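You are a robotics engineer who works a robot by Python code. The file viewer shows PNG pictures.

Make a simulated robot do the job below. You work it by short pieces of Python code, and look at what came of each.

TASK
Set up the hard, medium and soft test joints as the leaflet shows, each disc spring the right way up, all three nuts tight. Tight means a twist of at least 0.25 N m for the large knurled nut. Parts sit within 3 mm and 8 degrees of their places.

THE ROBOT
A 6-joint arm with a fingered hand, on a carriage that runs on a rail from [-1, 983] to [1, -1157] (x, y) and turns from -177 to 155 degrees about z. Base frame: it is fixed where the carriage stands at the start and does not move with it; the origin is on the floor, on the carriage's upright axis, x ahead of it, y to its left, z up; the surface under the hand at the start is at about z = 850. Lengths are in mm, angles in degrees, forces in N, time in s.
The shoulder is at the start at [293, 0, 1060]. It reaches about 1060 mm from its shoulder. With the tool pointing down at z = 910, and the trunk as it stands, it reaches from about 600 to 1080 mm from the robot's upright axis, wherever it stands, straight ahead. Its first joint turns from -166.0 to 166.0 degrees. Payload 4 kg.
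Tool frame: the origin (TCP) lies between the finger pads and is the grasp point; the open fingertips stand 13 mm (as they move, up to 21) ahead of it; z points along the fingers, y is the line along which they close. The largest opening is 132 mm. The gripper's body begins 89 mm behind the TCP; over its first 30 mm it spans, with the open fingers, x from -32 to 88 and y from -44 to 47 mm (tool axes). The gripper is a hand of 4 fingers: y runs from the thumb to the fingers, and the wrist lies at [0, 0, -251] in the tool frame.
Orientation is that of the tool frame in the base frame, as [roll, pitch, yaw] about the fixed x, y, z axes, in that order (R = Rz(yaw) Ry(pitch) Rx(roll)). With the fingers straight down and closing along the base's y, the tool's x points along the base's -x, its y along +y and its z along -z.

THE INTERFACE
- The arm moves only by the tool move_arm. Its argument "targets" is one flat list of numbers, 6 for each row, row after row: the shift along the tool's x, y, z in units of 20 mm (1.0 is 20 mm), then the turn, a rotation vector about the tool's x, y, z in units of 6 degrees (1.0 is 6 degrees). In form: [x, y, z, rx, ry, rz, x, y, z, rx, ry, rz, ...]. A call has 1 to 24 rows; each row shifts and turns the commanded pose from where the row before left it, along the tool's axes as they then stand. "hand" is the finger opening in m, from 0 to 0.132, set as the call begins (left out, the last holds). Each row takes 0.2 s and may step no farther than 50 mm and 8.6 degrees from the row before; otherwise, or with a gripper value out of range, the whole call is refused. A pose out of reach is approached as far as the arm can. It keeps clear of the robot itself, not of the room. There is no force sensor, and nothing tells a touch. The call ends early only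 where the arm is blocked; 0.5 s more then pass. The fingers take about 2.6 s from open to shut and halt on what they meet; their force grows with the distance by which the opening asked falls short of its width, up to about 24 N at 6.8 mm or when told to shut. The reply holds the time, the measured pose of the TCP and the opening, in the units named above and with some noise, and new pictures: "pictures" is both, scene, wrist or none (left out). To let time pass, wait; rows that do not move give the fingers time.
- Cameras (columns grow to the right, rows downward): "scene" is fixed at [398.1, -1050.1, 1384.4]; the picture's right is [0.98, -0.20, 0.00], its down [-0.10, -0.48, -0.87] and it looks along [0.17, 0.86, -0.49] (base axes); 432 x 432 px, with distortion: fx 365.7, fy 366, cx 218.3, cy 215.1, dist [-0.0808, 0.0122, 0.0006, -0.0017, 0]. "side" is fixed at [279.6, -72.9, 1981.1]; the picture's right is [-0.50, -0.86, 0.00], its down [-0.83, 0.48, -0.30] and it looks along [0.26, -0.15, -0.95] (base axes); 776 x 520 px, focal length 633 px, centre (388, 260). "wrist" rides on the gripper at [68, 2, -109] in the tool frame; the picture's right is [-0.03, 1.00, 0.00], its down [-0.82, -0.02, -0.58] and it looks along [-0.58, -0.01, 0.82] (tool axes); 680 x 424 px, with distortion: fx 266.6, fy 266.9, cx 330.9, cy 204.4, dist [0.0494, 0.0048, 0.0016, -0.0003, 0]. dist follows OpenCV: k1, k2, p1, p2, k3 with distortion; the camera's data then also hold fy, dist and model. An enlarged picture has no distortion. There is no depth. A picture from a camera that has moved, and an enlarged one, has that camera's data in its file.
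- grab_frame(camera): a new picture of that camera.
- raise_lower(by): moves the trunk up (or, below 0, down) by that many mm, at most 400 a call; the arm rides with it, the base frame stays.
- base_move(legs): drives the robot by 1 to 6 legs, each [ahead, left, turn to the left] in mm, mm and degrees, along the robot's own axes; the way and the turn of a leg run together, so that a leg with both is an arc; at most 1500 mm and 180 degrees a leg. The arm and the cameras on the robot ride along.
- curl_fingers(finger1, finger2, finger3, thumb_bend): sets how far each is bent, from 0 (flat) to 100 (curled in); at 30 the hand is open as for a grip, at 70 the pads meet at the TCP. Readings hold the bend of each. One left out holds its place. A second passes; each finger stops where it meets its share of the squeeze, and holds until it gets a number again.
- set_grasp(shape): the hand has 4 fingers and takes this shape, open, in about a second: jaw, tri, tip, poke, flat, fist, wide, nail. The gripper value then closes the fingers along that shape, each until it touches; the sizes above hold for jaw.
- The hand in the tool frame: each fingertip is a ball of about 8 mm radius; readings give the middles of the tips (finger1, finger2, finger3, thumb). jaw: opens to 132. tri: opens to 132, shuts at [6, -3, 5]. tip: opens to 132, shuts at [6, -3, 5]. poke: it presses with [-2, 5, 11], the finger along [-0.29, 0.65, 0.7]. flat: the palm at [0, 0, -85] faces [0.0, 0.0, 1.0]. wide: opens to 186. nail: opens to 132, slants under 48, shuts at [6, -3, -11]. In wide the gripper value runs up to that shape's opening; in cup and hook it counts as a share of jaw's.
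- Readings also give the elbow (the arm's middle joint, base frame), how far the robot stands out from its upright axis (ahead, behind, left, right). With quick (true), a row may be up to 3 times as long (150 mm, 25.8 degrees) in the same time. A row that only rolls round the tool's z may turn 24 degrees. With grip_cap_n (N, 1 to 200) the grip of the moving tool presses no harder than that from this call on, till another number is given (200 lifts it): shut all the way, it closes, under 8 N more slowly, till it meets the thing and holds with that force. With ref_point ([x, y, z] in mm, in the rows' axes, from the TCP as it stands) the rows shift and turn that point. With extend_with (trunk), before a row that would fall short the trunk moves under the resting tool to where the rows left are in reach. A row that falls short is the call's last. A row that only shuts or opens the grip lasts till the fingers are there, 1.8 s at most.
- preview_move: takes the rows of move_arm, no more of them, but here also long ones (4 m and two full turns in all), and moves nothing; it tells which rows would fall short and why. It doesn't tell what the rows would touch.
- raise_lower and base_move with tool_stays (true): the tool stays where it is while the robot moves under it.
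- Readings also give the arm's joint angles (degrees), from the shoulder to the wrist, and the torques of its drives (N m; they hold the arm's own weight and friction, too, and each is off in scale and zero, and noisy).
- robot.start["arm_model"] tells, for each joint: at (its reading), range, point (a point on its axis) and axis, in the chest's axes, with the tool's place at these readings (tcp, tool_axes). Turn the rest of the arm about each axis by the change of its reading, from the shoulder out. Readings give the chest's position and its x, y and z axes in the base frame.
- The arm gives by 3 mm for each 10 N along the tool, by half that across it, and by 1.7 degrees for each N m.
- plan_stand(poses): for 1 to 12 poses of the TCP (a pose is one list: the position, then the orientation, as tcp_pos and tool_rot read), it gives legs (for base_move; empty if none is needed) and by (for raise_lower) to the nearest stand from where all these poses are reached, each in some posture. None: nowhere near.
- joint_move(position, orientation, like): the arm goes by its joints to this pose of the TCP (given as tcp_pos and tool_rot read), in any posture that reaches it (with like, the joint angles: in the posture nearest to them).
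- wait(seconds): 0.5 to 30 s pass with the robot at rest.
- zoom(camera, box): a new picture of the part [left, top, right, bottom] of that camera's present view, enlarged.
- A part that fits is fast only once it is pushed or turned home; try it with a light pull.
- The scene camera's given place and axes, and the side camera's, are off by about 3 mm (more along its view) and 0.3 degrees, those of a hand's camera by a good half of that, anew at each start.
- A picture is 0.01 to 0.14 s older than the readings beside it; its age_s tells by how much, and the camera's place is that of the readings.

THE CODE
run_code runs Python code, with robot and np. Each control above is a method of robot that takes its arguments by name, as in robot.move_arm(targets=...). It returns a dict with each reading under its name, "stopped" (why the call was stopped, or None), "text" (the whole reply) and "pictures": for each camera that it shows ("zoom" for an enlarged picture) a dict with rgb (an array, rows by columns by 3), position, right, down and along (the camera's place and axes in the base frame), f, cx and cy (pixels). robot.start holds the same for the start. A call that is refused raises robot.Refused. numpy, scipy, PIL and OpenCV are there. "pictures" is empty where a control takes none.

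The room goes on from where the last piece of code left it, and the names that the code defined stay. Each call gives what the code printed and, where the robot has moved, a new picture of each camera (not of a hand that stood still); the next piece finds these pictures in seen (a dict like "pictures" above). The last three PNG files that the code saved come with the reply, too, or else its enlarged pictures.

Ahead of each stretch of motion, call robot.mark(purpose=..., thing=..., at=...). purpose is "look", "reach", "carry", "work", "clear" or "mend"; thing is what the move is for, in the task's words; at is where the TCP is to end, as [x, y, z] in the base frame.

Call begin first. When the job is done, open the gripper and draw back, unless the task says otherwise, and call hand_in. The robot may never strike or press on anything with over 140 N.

Request:
begin()

```text
The code runs in /workdir/runs/start0.
time: 0.0
tcp_pos: [619.8, -78.9, 1183.4]
tool_rot: [-180.0, 0.0, 180.0]
gripper_width: 131.7
shape: jaw
bend: [30.0, 30.0, 30.0, 30.0]
fingertips: [[17.3, 74.2, 4.7], [-18.0, 74.1, 4.7], [-17.5, -74.1, 5.7], [18.4, -74.5, 4.6]]
joint angles: [13.6, -10.8, 0.0, 114.3, 0.0, 76.4, -103.6]
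joint torques: [0.41, -7.07, -0.24, -8.46, 0.02, -0.17, 0.03]
elbow: [252.9, 9.4, 1484.8]
trunk travel left (down, up): [-375.0, 253.0]
robot x, y, heading: [0.7, 1.6, 0.1]
stands out: [666.0, 300.0, 1213.0, 1387.0]
chest position: [291.5, -0.4, 1059.3]
chest axes: [[1.0, 0.0, 0.0], [0.0, 1.0, 0.0], [0.0, 0.0, 1.0]]
at 0 s; pictures: scene, wrist, side
```

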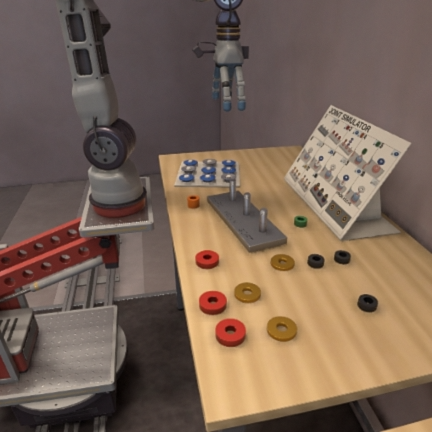

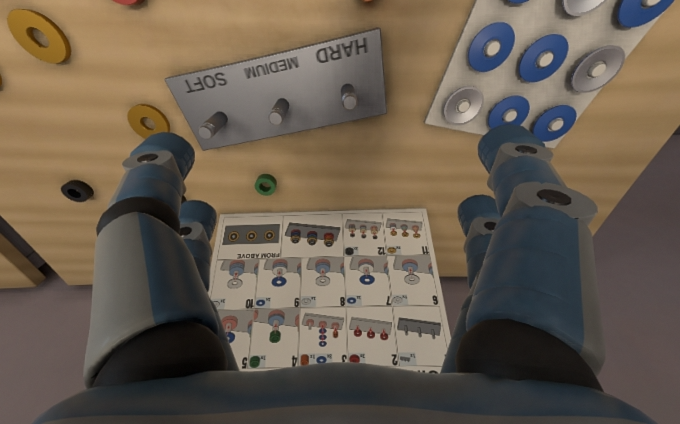

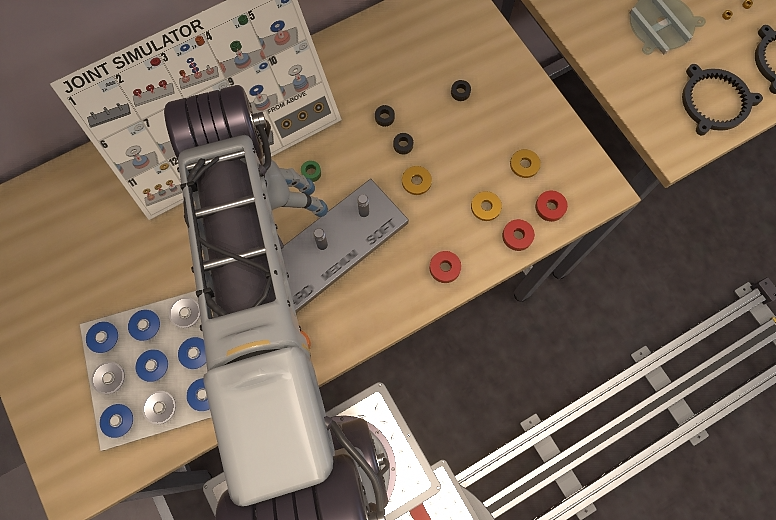

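```python
from PIL import Image
import cv2, json
print(robot.start.keys())
print(robot.start['arm_model'])
def save(p,name,scale=1):
    im=Image.fromarray(np.asarray(p['rgb']).astype(np.uint8))
    if scale!=1: im=im.resize((int(im.width*scale),int(im.height*scale)),Image.LANCZOS)
    im.save(name)
z1=robot.zoom(camera='wrist',box=[205,200,455,380])['pictures']['zoom']
print({k:(v if k!='rgb' else v.shape) for k,v in z1.items()})
Image.fromarray(z1['rgb'][::-1,::-1]).save('a.png')
z2=robot.zoom(camera='side',box=[45,0,350,225])['pictures']['zoom']
save(z2,'b.png')
z3=robot.zoom(camera='scene',box=[275,100,420,245])['pictures']['zoom']
save(z3,'c.png')
print(z2['rgb'].shape,z3['rgb'].shape)
```

```text
dict_keys(['stopped', 'text', 'time', 'tcp_pos', 'tool_rot', 'gripper_width', 'shape', 'bend', 'fingertips', 'joint angles', 'joint torques', 'elbow', 'trunk travel left (down, up)', 'robot x, y, heading', 'stands out', 'chest position', 'chest axes', 'pictures', 'arm_model'])
{'at': [13.65, -10.76, 0.0, 114.33, 0.0, 76.44, -103.65], 'range': [[-164.0, 164.0], [-84.0, 118.0], [0.0, 0.0], [2.0, 147.0], [-164.0, 164.0], [-115.0, 115.0], [-172.0, 172.0]], 'point': [[0.0, 0.0, -162.5], [0.0, 0.0, 0.0], [-23.1, 5.6, 125.0], [-38.7, 9.4, 424.0], [84.1, -20.4, 434.7], [325.6, -79.1, 374.8], [325.6, -79.1, 304.8]], 'axis': [[0.0, 0.0, -1.0], [0.2359, 0.9718, 0.0], [0.0, 0.0, 0.0], [0.2359, 0.9718, 0.0], [0.9447, -0.2294, -0.2345], [0.2359, 0.9718, 0.0], [-0.0001, 0.0, -1.0]], 'slides': [False, False, False, False, False, False, False], 'tcp': [325.6, -79.1, 123.4], 'tool_axes': [[-1.0, 0.0, 0.0001], [0.0, 1.0, 0.0], [-0.0001, 0.0, -1.0]]}
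{'position': array([ 550.5,  -77.4, 1291.5]), 'right': array([ 2.510e-02,  9.997e-01, -2.000e-04]), 'down': array([ 0.8162, -0.0203,  0.5773]), 'along': array([ 0.5771, -0.0146, -0.8165]), 'f': 642.6, 'cx': 341.9, 'cy': 10.6, 'age_s': 0.049, 'rgb': (423, 680, 3)}
(520, 776, 3) (432, 432, 3)
at 0 s; pictures: a.png, b.png, c.png
```

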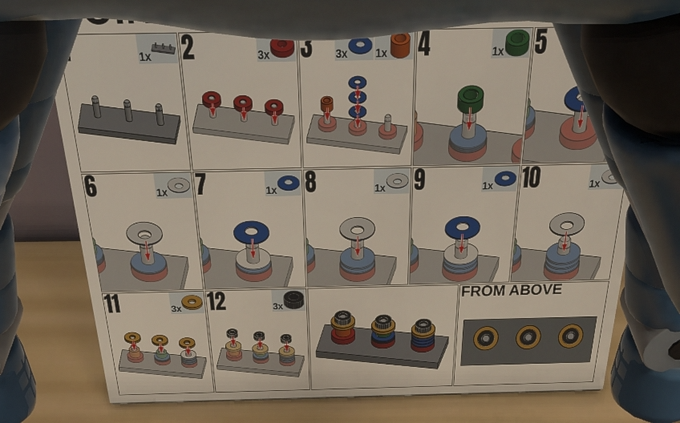

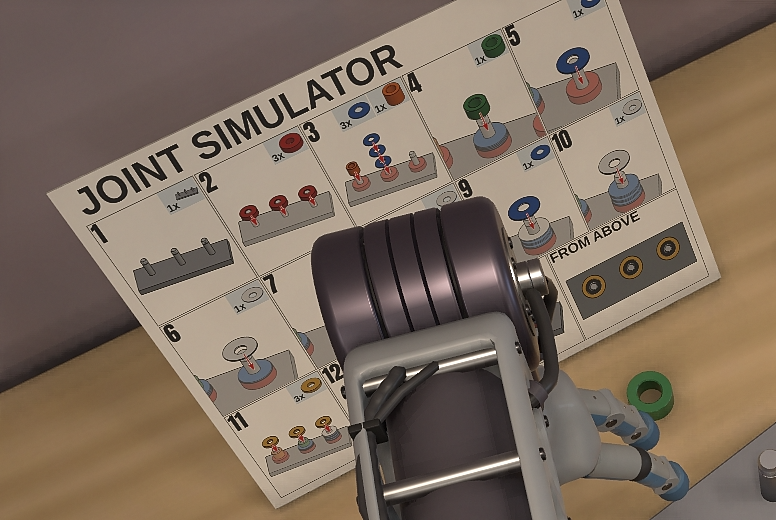

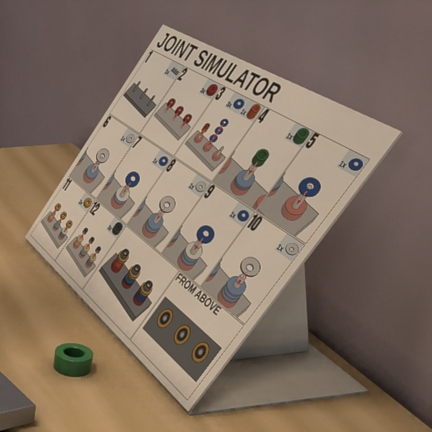

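```python
def zm(cam,box,name=None,flip=False):
    p=robot.zoom(camera=cam,box=box)['pictures']['zoom']
    if name:
        a=p['rgb']
        if flip: a=a[::-1,::-1]
        Image.fromarray(np.ascontiguousarray(a)).save(name)
    return p
zm('wrist',[330,300,443,372],'a.png',True)
zm('wrist',[220,300,333,372],'b.png',True)
zm('wrist',[330,245,443,317],'c.png',True)
```

```text
at 0 s; pictures: a.png, b.png, c.png
```

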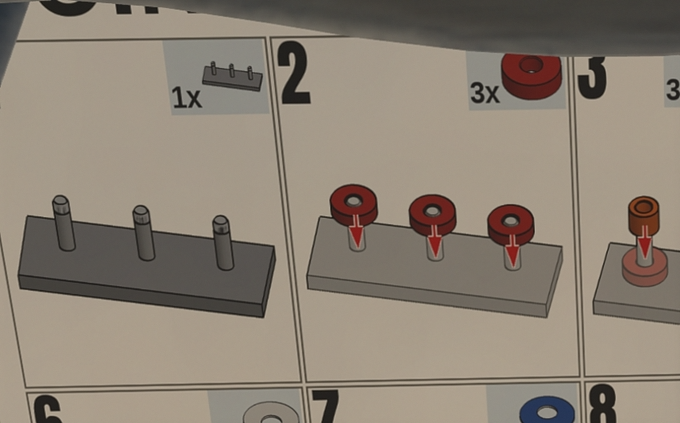

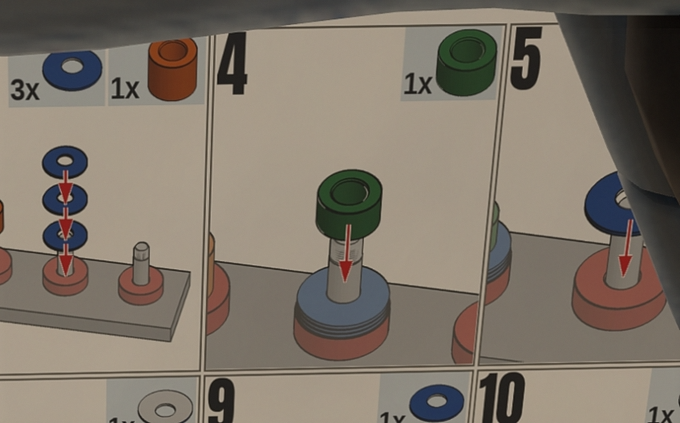

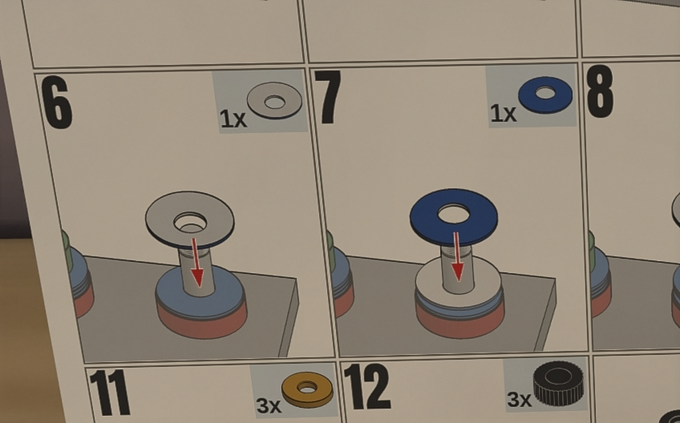

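```python
zm('wrist',[215,245,328,317],'a.png',True)
zm('wrist',[320,205,433,277],'b.png',True)
zm('wrist',[220,205,343,277],'c.png',True)
```

```text
at 0 s; pictures: a.png, b.png, c.png
```

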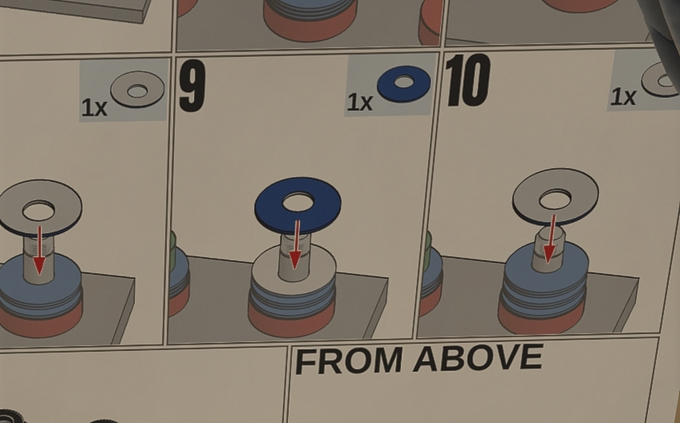

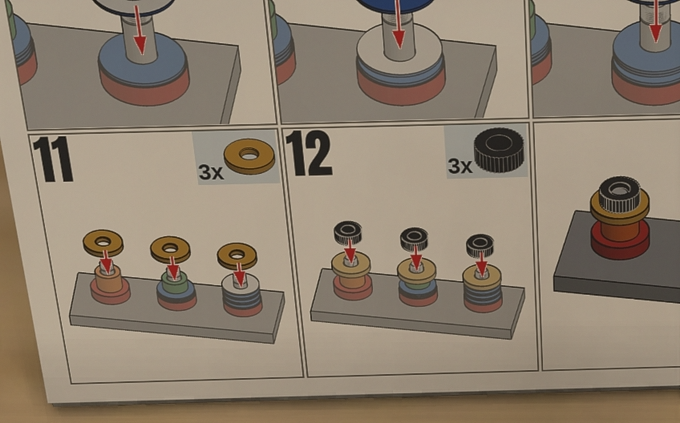

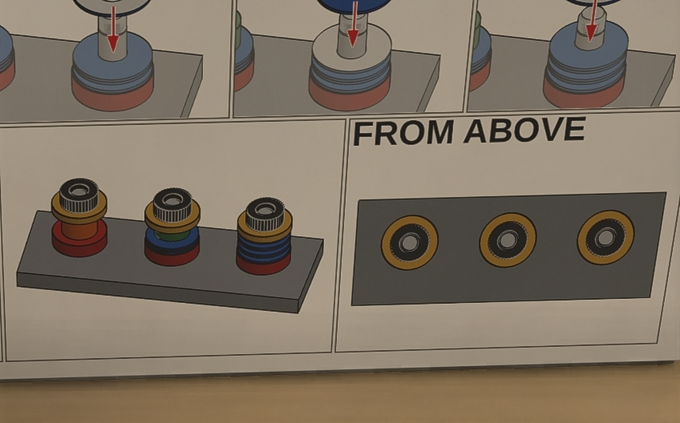

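```python
zm('scene',[170,140,250,220],'a.png')
zm('side',[70,290,250,460],'b.png')
zm('wrist',[420,0,680,162],'c.png')
```

```text
at 0 s; pictures: a.png, b.png, c.png
```

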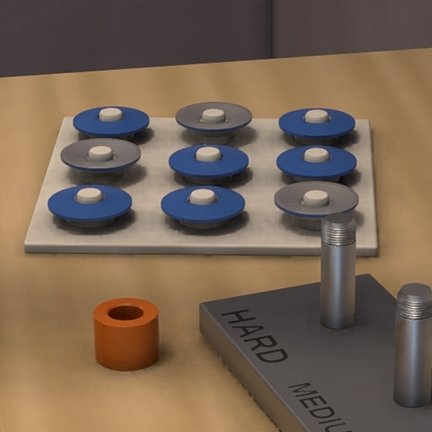

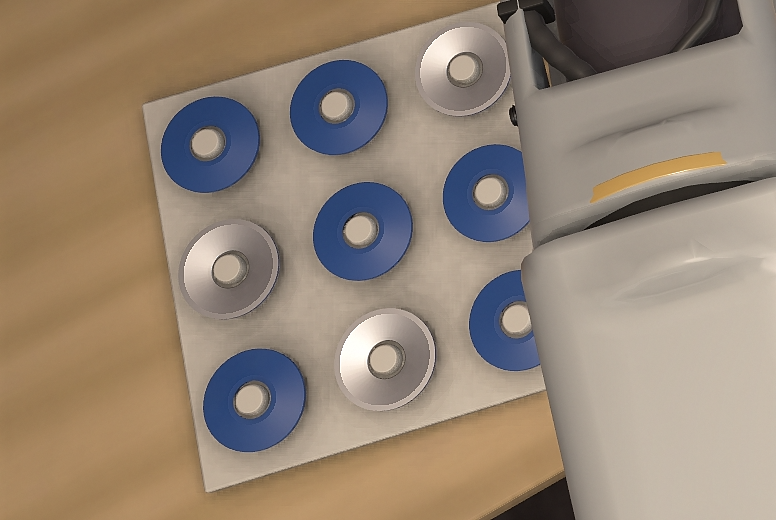

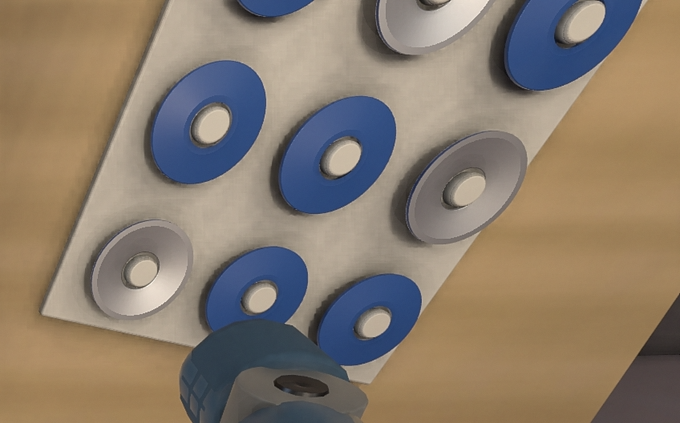

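```python
zm('scene',[200,170,290,260],'a.png')
zm('scene',[190,230,390,350],'b.png')
zm('side',[280,60,590,310],'c.png')
```

```text
at 0 s; pictures: a.png, b.png, c.png
```

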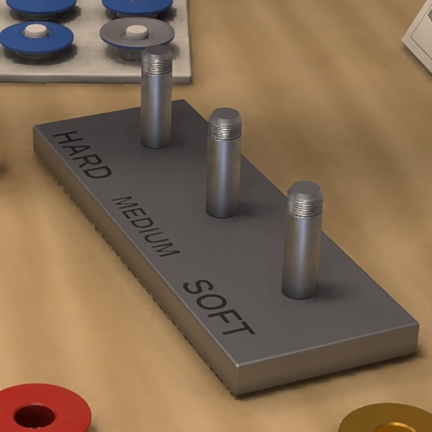

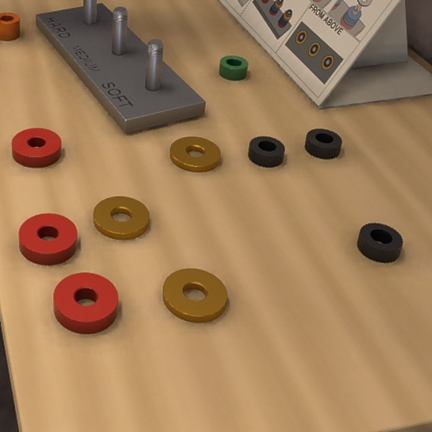

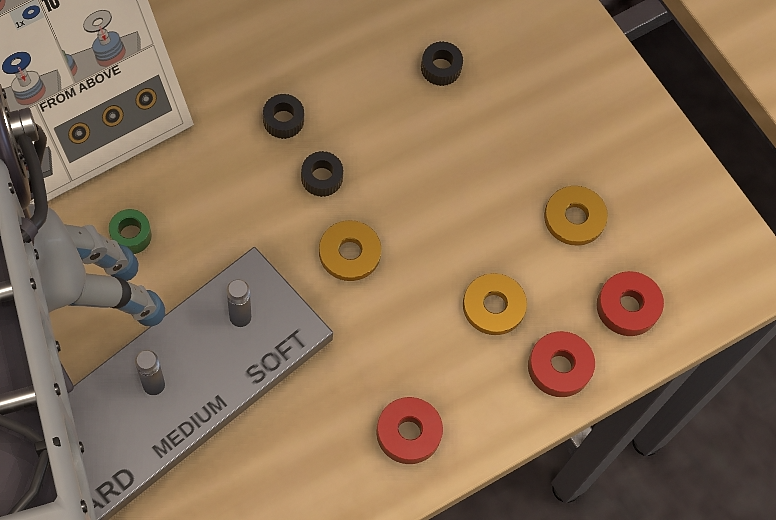

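```python
from scipy.spatial.transform import Rotation as Rot
from scipy.optimize import least_squares
import scipy.ndimage as ndi
np.set_printoptions(precision=2,suppress=True,linewidth=150)
S0=robot.start['pictures']
for k,p in S0.items(): print(k,{kk:(v if kk!='rgb' else v.shape) for kk,v in p.items()})
def proj(p,X):
    X=np.atleast_2d(np.asarray(X,float)); d=X-np.asarray(p['position'])
    z=d@np.asarray(p['along']); x=d@np.asarray(p['right'])/z; y=d@np.asarray(p['down'])/z
    if 'dist' in p and p['dist'] is not None:
        k1,k2,p1,p2,k3=p['dist']; r2=x*x+y*y; g=1+k1*r2+k2*r2**2+k3*r2**3
        x,y=x*g+2*p1*x*y+p2*(r2+2*x*x), y*g+p1*(r2+2*y*y)+2*p2*x*y
    return np.stack([p['cx']+p['f']*x,p['cy']+p.get('fy',p['f'])*y],1)
def ray(p,uv):
    uv=np.atleast_2d(np.asarray(uv,float))
    x=(uv[:,0]-p['cx'])/p['f']; y=(uv[:,1]-p['cy'])/p.get('fy',p['f'])
    if 'dist' in p and p['dist'] is not None:
        k1,k2,p1,p2,k3=p['dist']; x0,y0=x.copy(),y.copy()
        for i in range(30):
            r2=x*x+y*y; g=1+k1*r2+k2*r2**2+k3*r2**3
            x,y=(x0-2*p1*x*y-p2*(r2+2*x*x))/g,(y0-p1*(r2+2*y*y)-2*p2*x*y)/g
    d=x[:,None]*np.asarray(p['right'])+y[:,None]*np.asarray(p['down'])+np.asarray(p['along'])
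    return d/np.linalg.norm(d,axis=1)[:,None]
def onz(p,uv,z):
    d=ray(p,uv); o=np.asarray(p['position'],float)
    return (o+d*((z-o[2])/d[:,2])[:,None]).squeeze()
def tri(obs):
    A=np.zeros((3,3));b=np.zeros(3)
    for p,uv in obs:
        d=ray(p,uv)[0];M=np.eye(3)-np.outer(d,d);A+=M;b+=M@np.asarray(p['position'])
    X=np.linalg.solve(A,b)
    return X,[float(np.linalg.norm(np.cross(X-np.asarray(p['position']),ray(p,uv)[0]))) for p,uv in obs]
A_sc=zm('scene',[200,170,290,260]); B_sc=zm('scene',[190,230,390,350]); C_si=zm('side',[280,60,590,310])
R_sc=zm('scene',[170,140,250,220]); R_si=zm('side',[70,290,250,460])
W1=zm('wrist',[150,10,400,166],'a.png')
W2=zm('wrist',[0,0,300,210],'b.png')
for n,a,b in [('red1',(36,143),(410,428)),('red2',(48,233),(562,362)),('red3',(86,295),(631,301)),('y1',(195,151),(350,249)),('y2',(122,215),(495,302)),('y3',(195,292),(576,214)),('n1',(266,146),(322,172)),('n2',(323,138),(283,113)),('n3',(380,236),(442,61)),('green',(233,62),(130,228))]:
    print(n,tri([(B_sc,a),(C_si,b)]))
print('soft',tri([(A_sc,(304,188)),(C_si,(238,289))]))
print('med',tri([(A_sc,(224,115)),(C_si,(147,360))]))
print('corner',tri([(A_sc,(418,323)),(C_si,(254,247))]),tri([(A_sc,(238,365)),(C_si,(333,333))]))
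```

```text
scene {'position': array([  398.1, -1050.1,  1384.4]), 'right': array([ 0.98, -0.2 ,  0.  ]), 'down': array([-0.1 , -0.48, -0.87]), 'along': array([ 0.17,  0.86, -0.49]), 'f': 365.7, 'cx': 218.3, 'cy': 215.1, 'fy': 366.0, 'dist': array([-0.08,  0.01,  0.  , -0.  ,  0.  ]), 'model': 'radial', 'age_s': 0.033, 'rgb': (432, 432, 3)}
wrist {'position': array([ 550.5,  -77.4, 1291.5]), 'right': array([ 0.03,  1.  , -0.  ]), 'down': array([ 0.82, -0.02,  0.58]), 'along': array([ 0.58, -0.01, -0.82]), 'f': 266.6, 'cx': 330.9, 'cy': 204.4, 'fy': 266.9, 'dist': array([ 0.05,  0.  ,  0.  , -0.  ,  0.  ]), 'model': 'radial', 'age_s': 0.049, 'rgb': (424, 680, 3)}
side {'position': array([ 279.6,  -72.9, 1981.1]), 'right': array([-0.5 , -0.86,  0.  ]), 'down': array([-0.83,  0.48, -0.3 ]), 'along': array([ 0.26, -0.15, -0.95]), 'f': 632.8, 'cx': 388.0, 'cy': 260.0, 'age_s': 0.017, 'rgb': (520, 776, 3)}
red1 (array([ 516.42, -334.12,  865.5 ]), [1.643654109735172, 1.6436541097350563])
red2 (array([ 501.34, -485.05,  865.33]), [0.8498890468448448, 0.849889046844731])
red3 (array([ 519.04, -571.79,  866.6 ]), [0.5011530863852897, 0.5011530863853759])
y1 (array([ 693.56, -378.32,  860.24]), [1.4133394297764952, 1.4133394297766577])
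y2 (array([ 582.08, -466.64,  858.89]), [1.0237350519074566, 1.0237350519075148])
y3 (array([ 618.85, -580.57,  858.82]), [0.8758515938549635, 0.8758515938549162])
n1 (array([ 772.28, -394.26,  867.22]), [1.1473514677831154, 1.1473514677831609])
n2 (array([ 843.9 , -393.45,  868.07]), [1.6985523179356472, 1.698552317935819])
n3 (array([ 816.96, -555.37,  867.45]), [0.8881514999808537, 0.8881514999810463])
green (array([ 809.08, -210.19,  871.45]), [1.9948429598354547, 1.994842959835535])
soft (array([ 680.13, -254.82,  939.03]), [1.7268480739470766, 1.7268480739472047])
med (array([ 662.36, -157.05,  938.51]), [1.9960330586355377, 1.9960330586354151])
corner (array([ 734.55, -299.5 ,  873.39]), [1.5437488808119535, 1.5437488808118838]) (array([ 626.66, -319.44,  873.01]), [0.6035770163365072, 0.6035770163363507])
at 0 s; pictures: a.png, b.png
```

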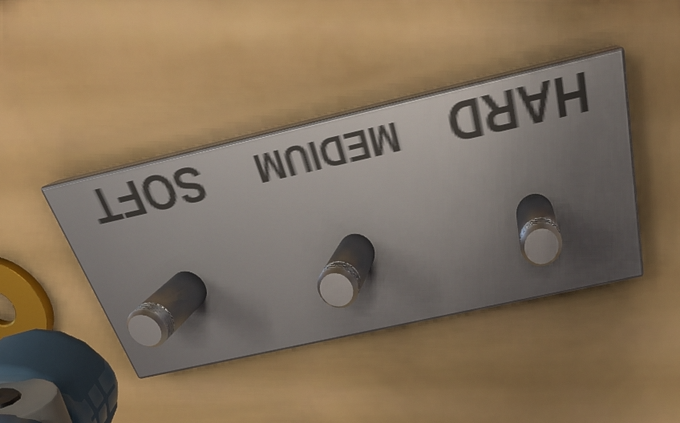

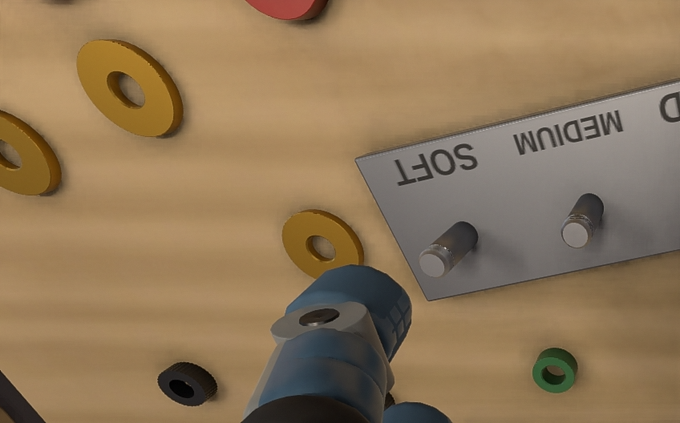

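```python
SZ={'scene':(432,432),'side':(776,520),'wrist':(680,424)}
def zat(cam,X,mag=6,base=None):
    p=base if base is not None else (S0[cam] if cam!='wrist' else curw)
    u,v=proj(p,X)[0]; W,H=SZ[cam]; w,h=W/mag/2,H/mag/2
    u=min(max(u,w),W-w); v=min(max(v,h),H-h)
    return robot.zoom(camera=cam,box=[int(round(u-w)),int(round(v-h)),int(round(u+w)),int(round(v+h))])['pictures']['zoom']
curw=S0['wrist']
def mont(ims,cols,name,size=None):
    ims=[np.asarray(i['rgb']) if isinstance(i,dict) else np.asarray(i) for i in ims]
    if size: ims=[cv2.resize(i,size,interpolation=cv2.INTER_CUBIC) for i in ims]
    h=max(i.shape[0] for i in ims);w=max(i.shape[1] for i in ims);rows=(len(ims)+cols-1)//cols
    M=np.zeros((rows*h,cols*w,3),np.uint8)
    for k,i in enumerate(ims): M[(k//cols)*h:(k//cols)*h+i.shape[0],(k%cols)*w:(k%cols)*w+i.shape[1]]=i
    Image.fromarray(M).save(name)
a=[zat('scene',X) for X in [(680,-255,910),(772,-394,860),(510,-530,860),(620,-580,860),(809,-210,860),(530,0,860)]]
mont(a,3,'a.png')
b=[zat('side',X) for X in [(680,-255,910),(800,-394,860),(540,-500,860),(809,-210,860)]]
mont(b,2,'b.png')
```

```text
at 0 s; pictures: a.png, b.png
```

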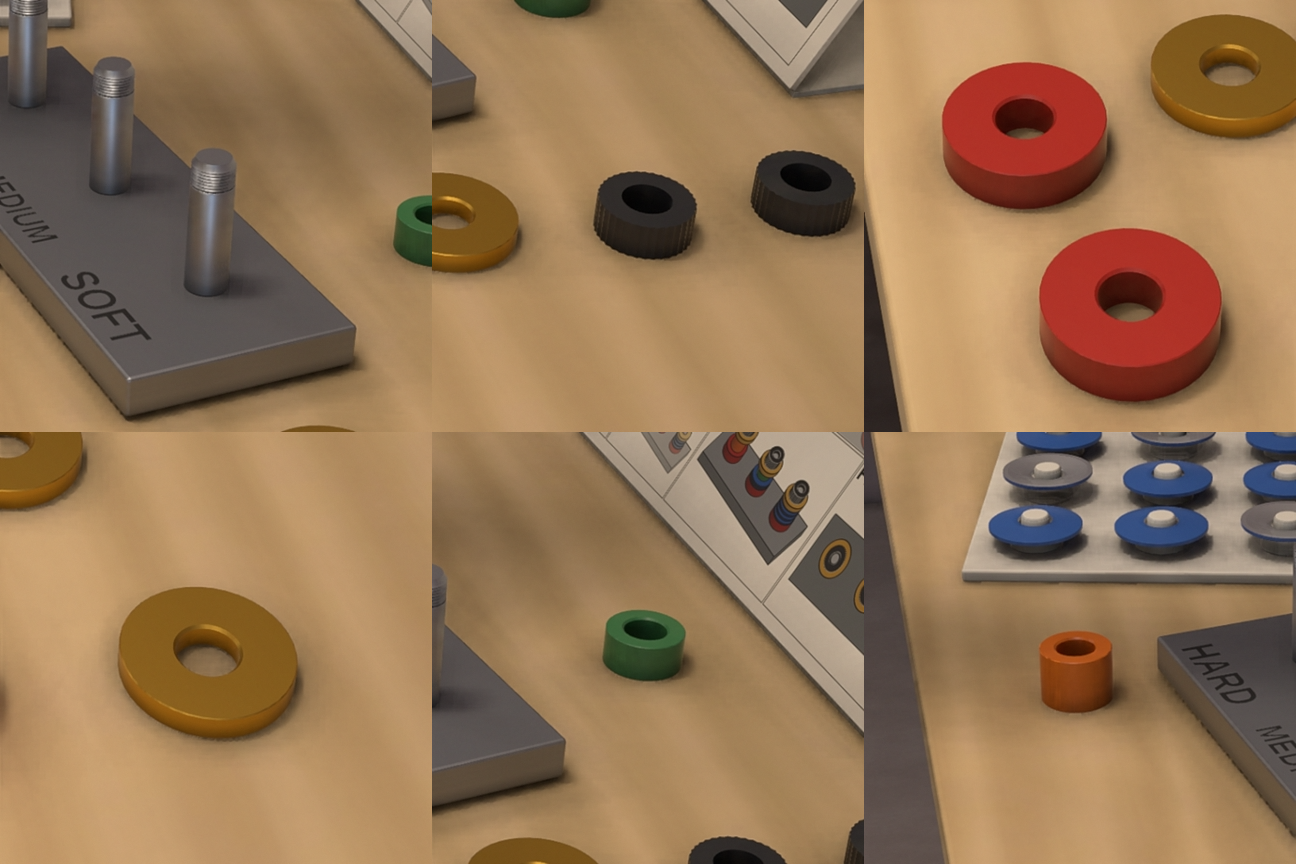

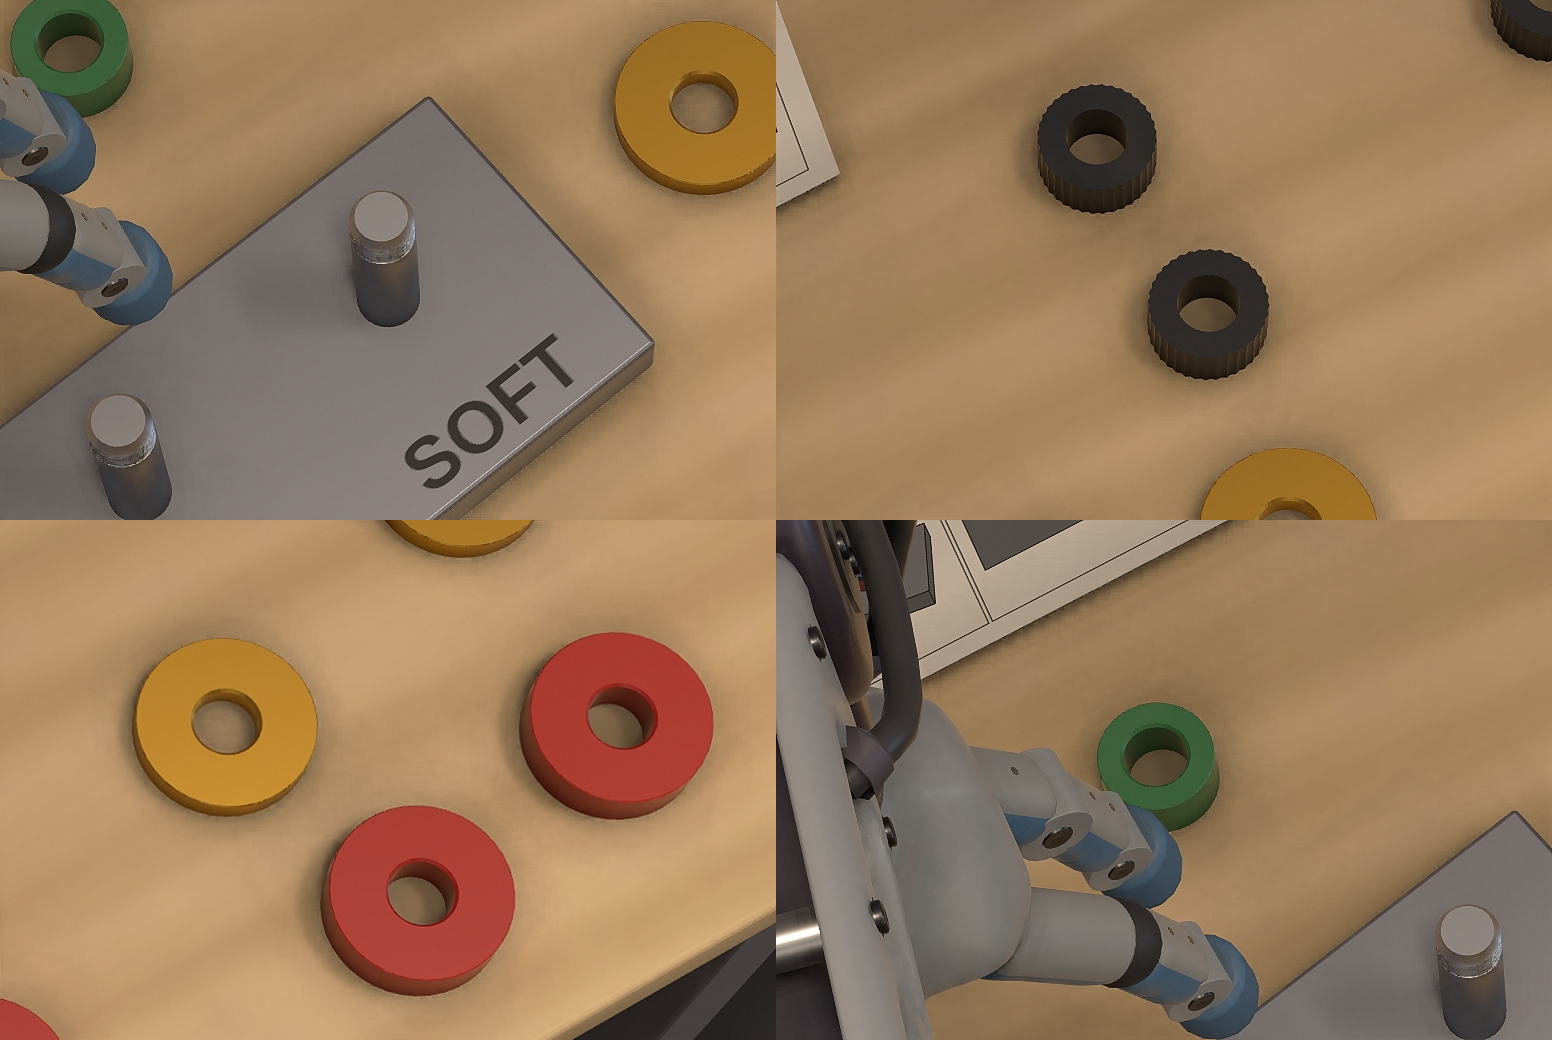

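```python
np.set_printoptions(precision=4,suppress=True,linewidth=170)
for i in range(5):
    r=robot.grab_frame(camera='wrist')
    p=r['pictures']['wrist']
    print(p['position'],p['right'],p['down'],p['along'])
print(r.keys()); print(r['text'])
r=robot.zoom(camera='wrist',box=[100,100,213,171]); print(r.keys()); print(r['text'])
for k in ['scene','side']:
    p=S0[k]; print(p['position'],p['right'],p['down'],p['along'], p.get('dist'))
    p=robot.grab_frame(camera=k)['pictures'][k]; print(p['position'],p['right'],p['down'],p['along'])
```

```text
[ 550.5  -77.4 1291.5] [ 0.0251  0.9997 -0.0002] [ 0.8162 -0.0203  0.5773] [ 0.5771 -0.0146 -0.8165]
[ 550.5  -77.4 1291.5] [ 0.0251  0.9997 -0.0002] [ 0.8162 -0.0203  0.5773] [ 0.5771 -0.0146 -0.8165]
[ 550.5  -77.4 1291.5] [ 0.0251  0.9997 -0.0002] [ 0.8162 -0.0203  0.5773] [ 0.5771 -0.0146 -0.8165]
[ 550.5  -77.4 1291.5] [ 0.0251  0.9997 -0.0002] [ 0.8162 -0.0203  0.5773] [ 0.5771 -0.0146 -0.8165]
[ 550.5  -77.4 1291.5] [ 0.0251  0.9997 -0.0002] [ 0.8162 -0.0203  0.5773] [ 0.5771 -0.0146 -0.8165]
dict_keys(['stopped', 'text', 'taken', 'pictures'])
taken
dict_keys(['stopped', 'text', '6.02 times; it has an f, cx and cy of its own', 'pictures'])
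6.02 times; it has an f, cx and cy of its own
[  398.1 -1050.1  1384.4] [ 0.9802 -0.1979  0.    ] [-0.096  -0.4757 -0.8744] [ 0.1731  0.8571 -0.4853] [-0.0808  0.0122  0.0006 -0.0017  0.    ]
[  398.1 -1050.1  1384.4] [ 0.9802 -0.1979  0.    ] [-0.096  -0.4757 -0.8744] [ 0.1731  0.8571 -0.4853]
[ 279.6  -72.9 1981.1] [-0.5025 -0.8646  0.    ] [-0.8252  0.4796 -0.2983] [ 0.2579 -0.1499 -0.9545] None
[ 279.6  -72.9 1981.1] [-0.5025 -0.8646  0.    ] [-0.8252  0.4796 -0.2983] [ 0.2579 -0.1499 -0.9545]
at 0 s; pictures: 039_zoom.png
```

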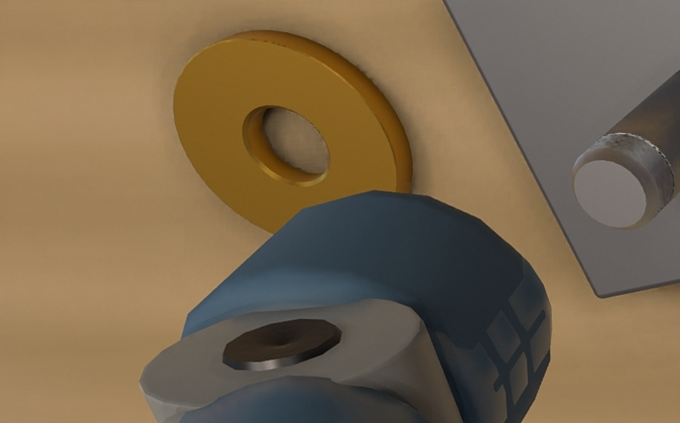

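```python
def circ(c,R,n=72,nrm=None):
    t=np.linspace(0,2*np.pi,n,endpoint=False)
    P=np.stack([np.cos(t),np.sin(t),0*t],1)*R
    if nrm is not None: P=P@nrm.T
    return P+np.asarray(c,float)
def prep(p,sig=1.0):
    if '_f' not in p:
        a=np.asarray(p['rgb']).astype(np.float32)
        p['_f']=cv2.GaussianBlur(a,(0,0),sig)
    return p['_f']
def samp(img,uv):
    return np.stack([ndi.map_coordinates(img[...,c],[uv[...,1],uv[...,0]],order=1,mode='nearest') for c in range(3)],-1)
PX=0.0 # pixel centre offset
def edges(p,uv,nr,rng,minG=1.5):
    img=prep(p); s=np.arange(-rng,rng+.01,0.5)
    Q=uv[:,None,:]+s[None,:,None]*nr[:,None,:]
    v=samp(img,Q-PX); g=np.linalg.norm(np.gradient(v,0.5,axis=1),axis=2)
    w=np.exp(-0.5*(s/(rng*0.9))**2)
    k=np.argmax((g*w)[:,1:-1],1)+1; i=np.arange(len(uv))
    a,b,c=g[i,k-1],g[i,k],g[i,k+1]; den=a-2*b+c
    off=np.where(den<-1e-6,0.5*(a-c)/np.where(den<-1e-6,den,-1),0).clip(-1,1)
    d=s[k]+off*0.5
    H,W=img.shape[:2]
    ok=(b>minG)&(b>=a)&(b>=c)&(uv[:,0]>rng)&(uv[:,0]<W-rng)&(uv[:,1]>rng)&(uv[:,1]<H-rng)
    return uv+d[:,None]*nr,ok,b
def nrm2(uv):
    t=np.roll(uv,-1,0)-np.roll(uv,1,0); t/=np.linalg.norm(t,axis=1)[:,None]
    return np.stack([t[:,1],-t[:,0]],1)
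def facing(p,c,n=72):
    t=np.linspace(0,2*np.pi,n,endpoint=False); v=np.asarray(p['position'])[:2]-np.asarray(c)[:2]; v=v/np.linalg.norm(v)
    return np.cos(t)*v[0]+np.sin(t)*v[1]
def draw(p,curves,pts=None,col=(0,255,0)):
    a=np.ascontiguousarray(np.asarray(p['rgb']).copy())
    for C in curves:
        uv=proj(p,C)-PX
        for q in uv:
            if abs(q).max()<5000: cv2.circle(a,(int(round(q[0])),int(round(q[1]))),0 if a.shape[0]<300 else 1,col,-1)
    if pts is not None:
        for q in pts: cv2.circle(a,(int(round(q[0])),int(round(q[1]))),1,(255,0,255),-1)
    return a
def fitcyl(p,c,R,h,r=None,free=('x','y','R','h'),rngs=(14,8,4,3),mask=None,bottom=True,topnear=True):
    # c = centre of top face
    v=dict(x=c[0],y=c[1],z=c[2],R=R,h=h,r=r)
    def curves(v):
        cs=[circ((v['x'],v['y'],v['z']),v['R'])]
        cs.append(circ((v['x'],v['y'],v['z']-v['h']),v['R']))
        if r is not None: cs.append(circ((v['x'],v['y'],v['z']),v['r']))
        return cs
    for rg in rngs:
        cs=curves(v); fa=facing(p,(v['x'],v['y'])); E=[]
        sel=[fa<(2 if (topnear and rg<=4) else 0.0),(fa>0.15)&bottom,np.ones(72,bool)&(rg<=8)]
        for C,s in zip(cs,sel):
            uv=proj(p,C);nr=nrm2(uv);e,ok,g=edges(p,uv,nr,rg)
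            ok&=s
            if mask is not None: ok&=mask(uv)
            E.append((e,nr,ok))
        def res(x):
            vv=dict(v);vv.update(zip(free,x))
            return np.concatenate([((proj(p,C)-e)*nr).sum(1)[ok] for C,(e,nr,ok) in zip(curves(vv),E)]+[0.01*(x-x0)])
        x0=np.array([v[k] for k in free],float)
        s=least_squares(res,x0,loss='cauchy',f_scale=max(0.5,rg/6)); v.update(zip(free,s.x))
    v['rms']=float(np.median(abs(s.fun)));v['n']=len(s.fun)
    v['img']=draw(p,[C[E[i][2]] for i,C in enumerate(curves(v))])
    return v
def crop(p,img,X,hw=150):
    u,v=proj(p,X)[0].astype(int); a=np.pad(img,((hw,hw),(hw,hw),(0,0)))
    u=int(np.clip(u,0,img.shape[1]));v=int(np.clip(v,0,img.shape[0]))
    return a[v:v+2*hw,u:u+2*hw]
P0={'red1':((516.4,-334.1,865.5),28,15,9.5),'red2':((501.3,-485,865.5),28,15,9.5),'red3':((519,-571.8,866),28,15,9.5),
'y1':((693.6,-378.3,859),27,8,10),'y2':((582.1,-466.6,859),27,8,10),'y3':((618.9,-580.6,859),27,8,10),
'n1':((772.3,-394.3,867.5),18.5,16,9.5),'n2':((843.9,-393.5,867.5),18.5,16,9.5),'n3':((817,-555.4,867.5),18.5,16,9.5),'green':((809.1,-210.2,871.5),18,20,10)}
FZ={};ims=[]
for n,(c,R,h,r) in P0.items():
    for cam in ['scene','side']:
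        p=zat(cam,c); c0=np.array(c)
        v=fitcyl(p,c0,R,h,r,free=('x','y','R','h','r'),rngs=(16,12,8,4,3))
        FZ[n,cam]=(p,v)
        print(n,cam,{k:round(float(x),2) for k,x in v.items() if k!='img'})
        ims.append(crop(p,v['img'],(v['x'],v['y'],v['z']),120))
mont(ims,6,'a.png')
```

```text
red1 scene {'x': 515.34, 'y': -333.07, 'z': 865.5, 'R': 28.94, 'h': 14.84, 'r': 10.22, 'rms': 0.31, 'n': 149.0}
red1 side {'x': 518.26, 'y': -334.55, 'z': 865.5, 'R': 28.76, 'h': 17.03, 'r': 11.19, 'rms': 0.22, 'n': 157.0}
red2 scene {'x': 500.21, 'y': -485.27, 'z': 865.5, 'R': 28.97, 'h': 14.52, 'r': 10.32, 'rms': 0.25, 'n': 141.0}
red2 side {'x': 502.5, 'y': -486.4, 'z': 865.5, 'R': 28.76, 'h': 16.49, 'r': 11.25, 'rms': 0.25, 'n': 157.0}
red3 scene {'x': 517.94, 'y': -572.99, 'z': 866.0, 'R': 28.98, 'h': 14.45, 'r': 10.33, 'rms': 0.24, 'n': 131.0}
red3 side {'x': 519.7, 'y': -572.92, 'z': 866.0, 'R': 29.05, 'h': 14.33, 'r': 10.32, 'rms': 0.16, 'n': 138.0}
y1 scene {'x': 692.68, 'y': -377.63, 'z': 859.0, 'R': 29.0, 'h': 7.74, 'r': 10.24, 'rms': 0.27, 'n': 130.0}
y1 side {'x': 695.98, 'y': -379.38, 'z': 859.0, 'R': 28.86, 'h': 8.98, 'r': 11.4, 'rms': 0.24, 'n': 157.0}
y2 scene {'x': 580.44, 'y': -465.85, 'z': 859.0, 'R': 28.99, 'h': 8.0, 'r': 10.8, 'rms': 0.22, 'n': 134.0}
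y2 side {'x': 582.9, 'y': -466.92, 'z': 859.0, 'R': 28.61, 'h': -0.03, 'r': 11.38, 'rms': 0.18, 'n': 164.0}
y3 scene {'x': 617.96, 'y': -580.29, 'z': 859.0, 'R': 29.0, 'h': 7.97, 'r': 10.67, 'rms': 0.27, 'n': 114.0}
y3 side {'x': 620.09, 'y': -581.67, 'z': 859.0, 'R': 28.81, 'h': 9.05, 'r': 11.38, 'rms': 0.18, 'n': 163.0}
n1 scene {'x': 771.96, 'y': -394.83, 'z': 867.5, 'R': 19.64, 'h': 15.82, 'r': 10.19, 'rms': 0.1, 'n': 165.0}
n1 side {'x': 775.29, 'y': -395.77, 'z': 867.5, 'R': 19.66, 'h': 15.89, 'r': 10.35, 'rms': 0.11, 'n': 158.0}
n2 scene {'x': 843.52, 'y': -393.76, 'z': 867.5, 'R': 19.65, 'h': 15.88, 'r': 10.2, 'rms': 0.1, 'n': 158.0}
n2 side {'x': 847.02, 'y': -395.07, 'z': 867.5, 'R': 19.79, 'h': 15.77, 'r': 10.33, 'rms': 0.28, 'n': 158.0}
n3 scene {'x': 816.7, 'y': -556.1, 'z': 867.5, 'R': 19.64, 'h': 15.88, 'r': 10.24, 'rms': 0.12, 'n': 159.0}
n3 side {'x': 819.56, 'y': -557.49, 'z': 867.5, 'R': 19.69, 'h': 15.74, 'r': 10.33, 'rms': 0.33, 'n': 154.0}
green scene {'x': 807.38, 'y': -212.61, 'z': 871.5, 'R': 18.86, 'h': 17.5, 'r': 10.08, 'rms': 0.2, 'n': 152.0}
green side {'x': 812.03, 'y': -209.99, 'z': 871.5, 'R': 19.02, 'h': 17.16, 'r': 10.31, 'rms': 0.19, 'n': 146.0}
at 0 s; pictures: a.png
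```

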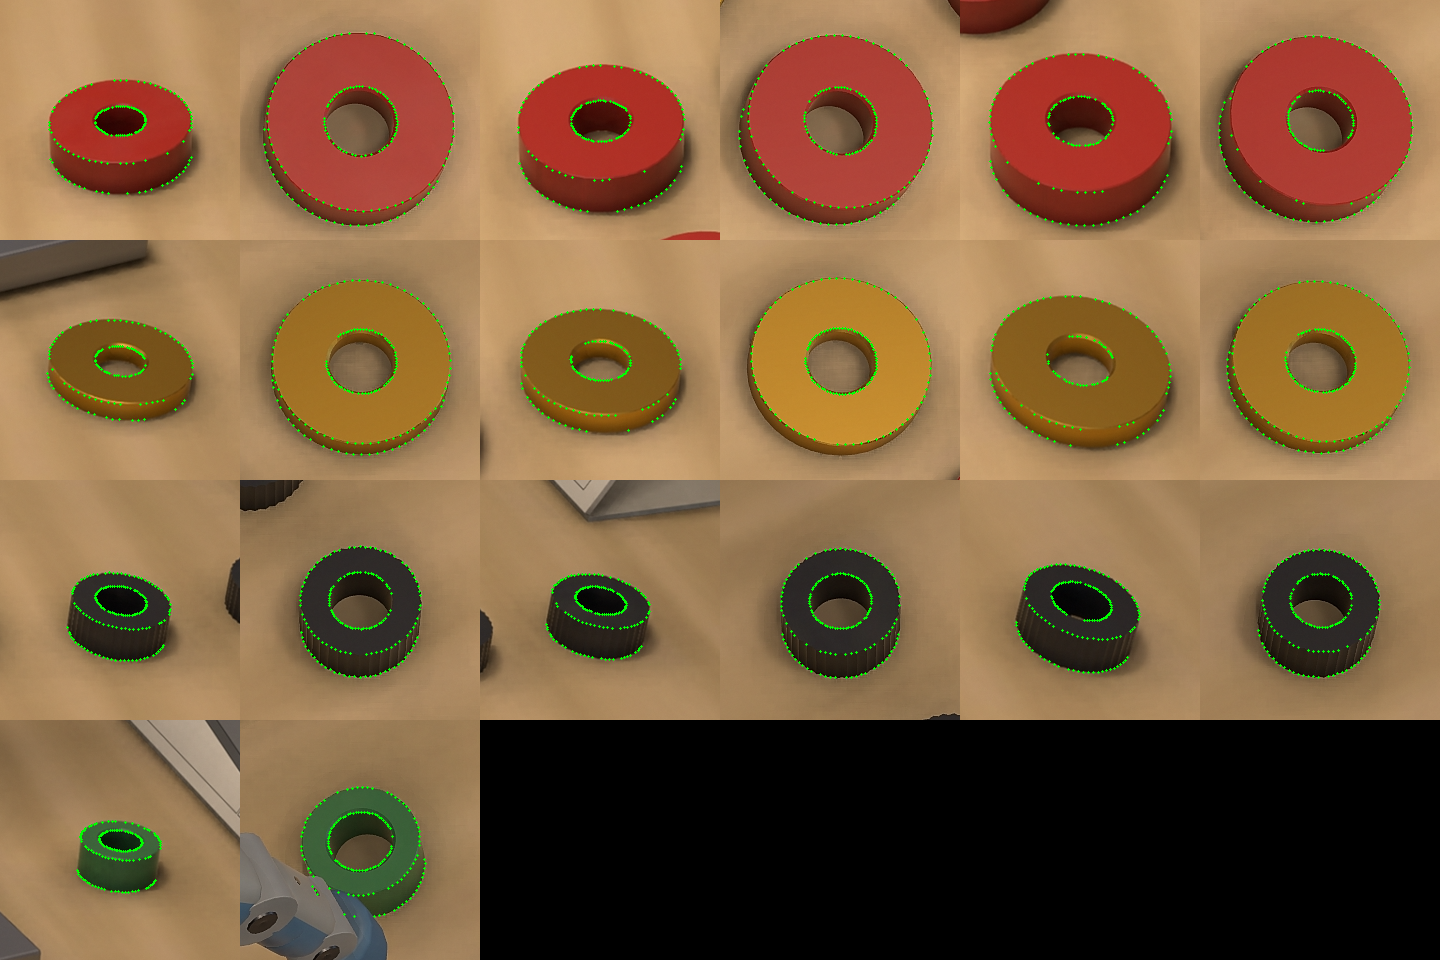

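```python
ST0={'soft':(680,-255,938),'med':(662.4,-157,938),'hard':(644.7,-59,938)}
ims=[]
for n,c in ST0.items():
    p=zat('wrist',np.array(c)-[0,0,25]); FZ[n,'wrist']=(p,None); ims.append(p['rgb'][:,130:550])
for n,c in ST0.items():
    p=zat('scene',np.array(c)-[0,0,25],mag=9); FZ[n,'scene']=(p,None); ims.append(p['rgb'])
mont(ims,3,'a.png')
sp_sc=[(111,117),(213,115),(316,119),(100,153),(208,157),(316,157),(89,199),(202,199),(315,198)]
sp_si=[(253,400),(230,269),(207,143),(386,358),(361,229),(337,104),(517,318),(490,191),(463,68)]
for a,b in zip(sp_sc,sp_si): print(tri([(R_sc,a),(R_si,b)]))
p=zat('scene',(600,170,870),mag=12); q=zat('scene',(670,140,870),mag=12)
mont([p,q],2,'b.png',size=(800,800))
```

```text
(array([561.1791, 296.1228, 874.6997]), [2.207899655948843, 2.2078996559487134])
(array([633.4791, 278.3373, 877.5372]), [2.3315612077519967, 2.3315612077519985])
(array([707.1543, 262.6699, 875.0908]), [2.9875078921803446, 2.9875078921805907])
(array([544.0979, 222.42  , 876.9509]), [2.5736937013084034, 2.57369370130839])
(array([617.3741, 205.9949, 874.8063]), [2.8157564030518305, 2.8157564030520392])
(array([690.2247, 188.4727, 876.0675]), [2.965002922445312, 2.965002922445066])
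(array([527.7193, 150.6071, 873.8694]), [2.874255967268538, 2.874255967268191])
(array([600.3125, 133.3345, 875.0013]), [2.6740516412241693, 2.6740516412242408])
(array([672.9167, 116.2886, 876.8412]), [2.7710715125483514, 2.7710715125482155])
at 0 s; pictures: a.png, b.png
```

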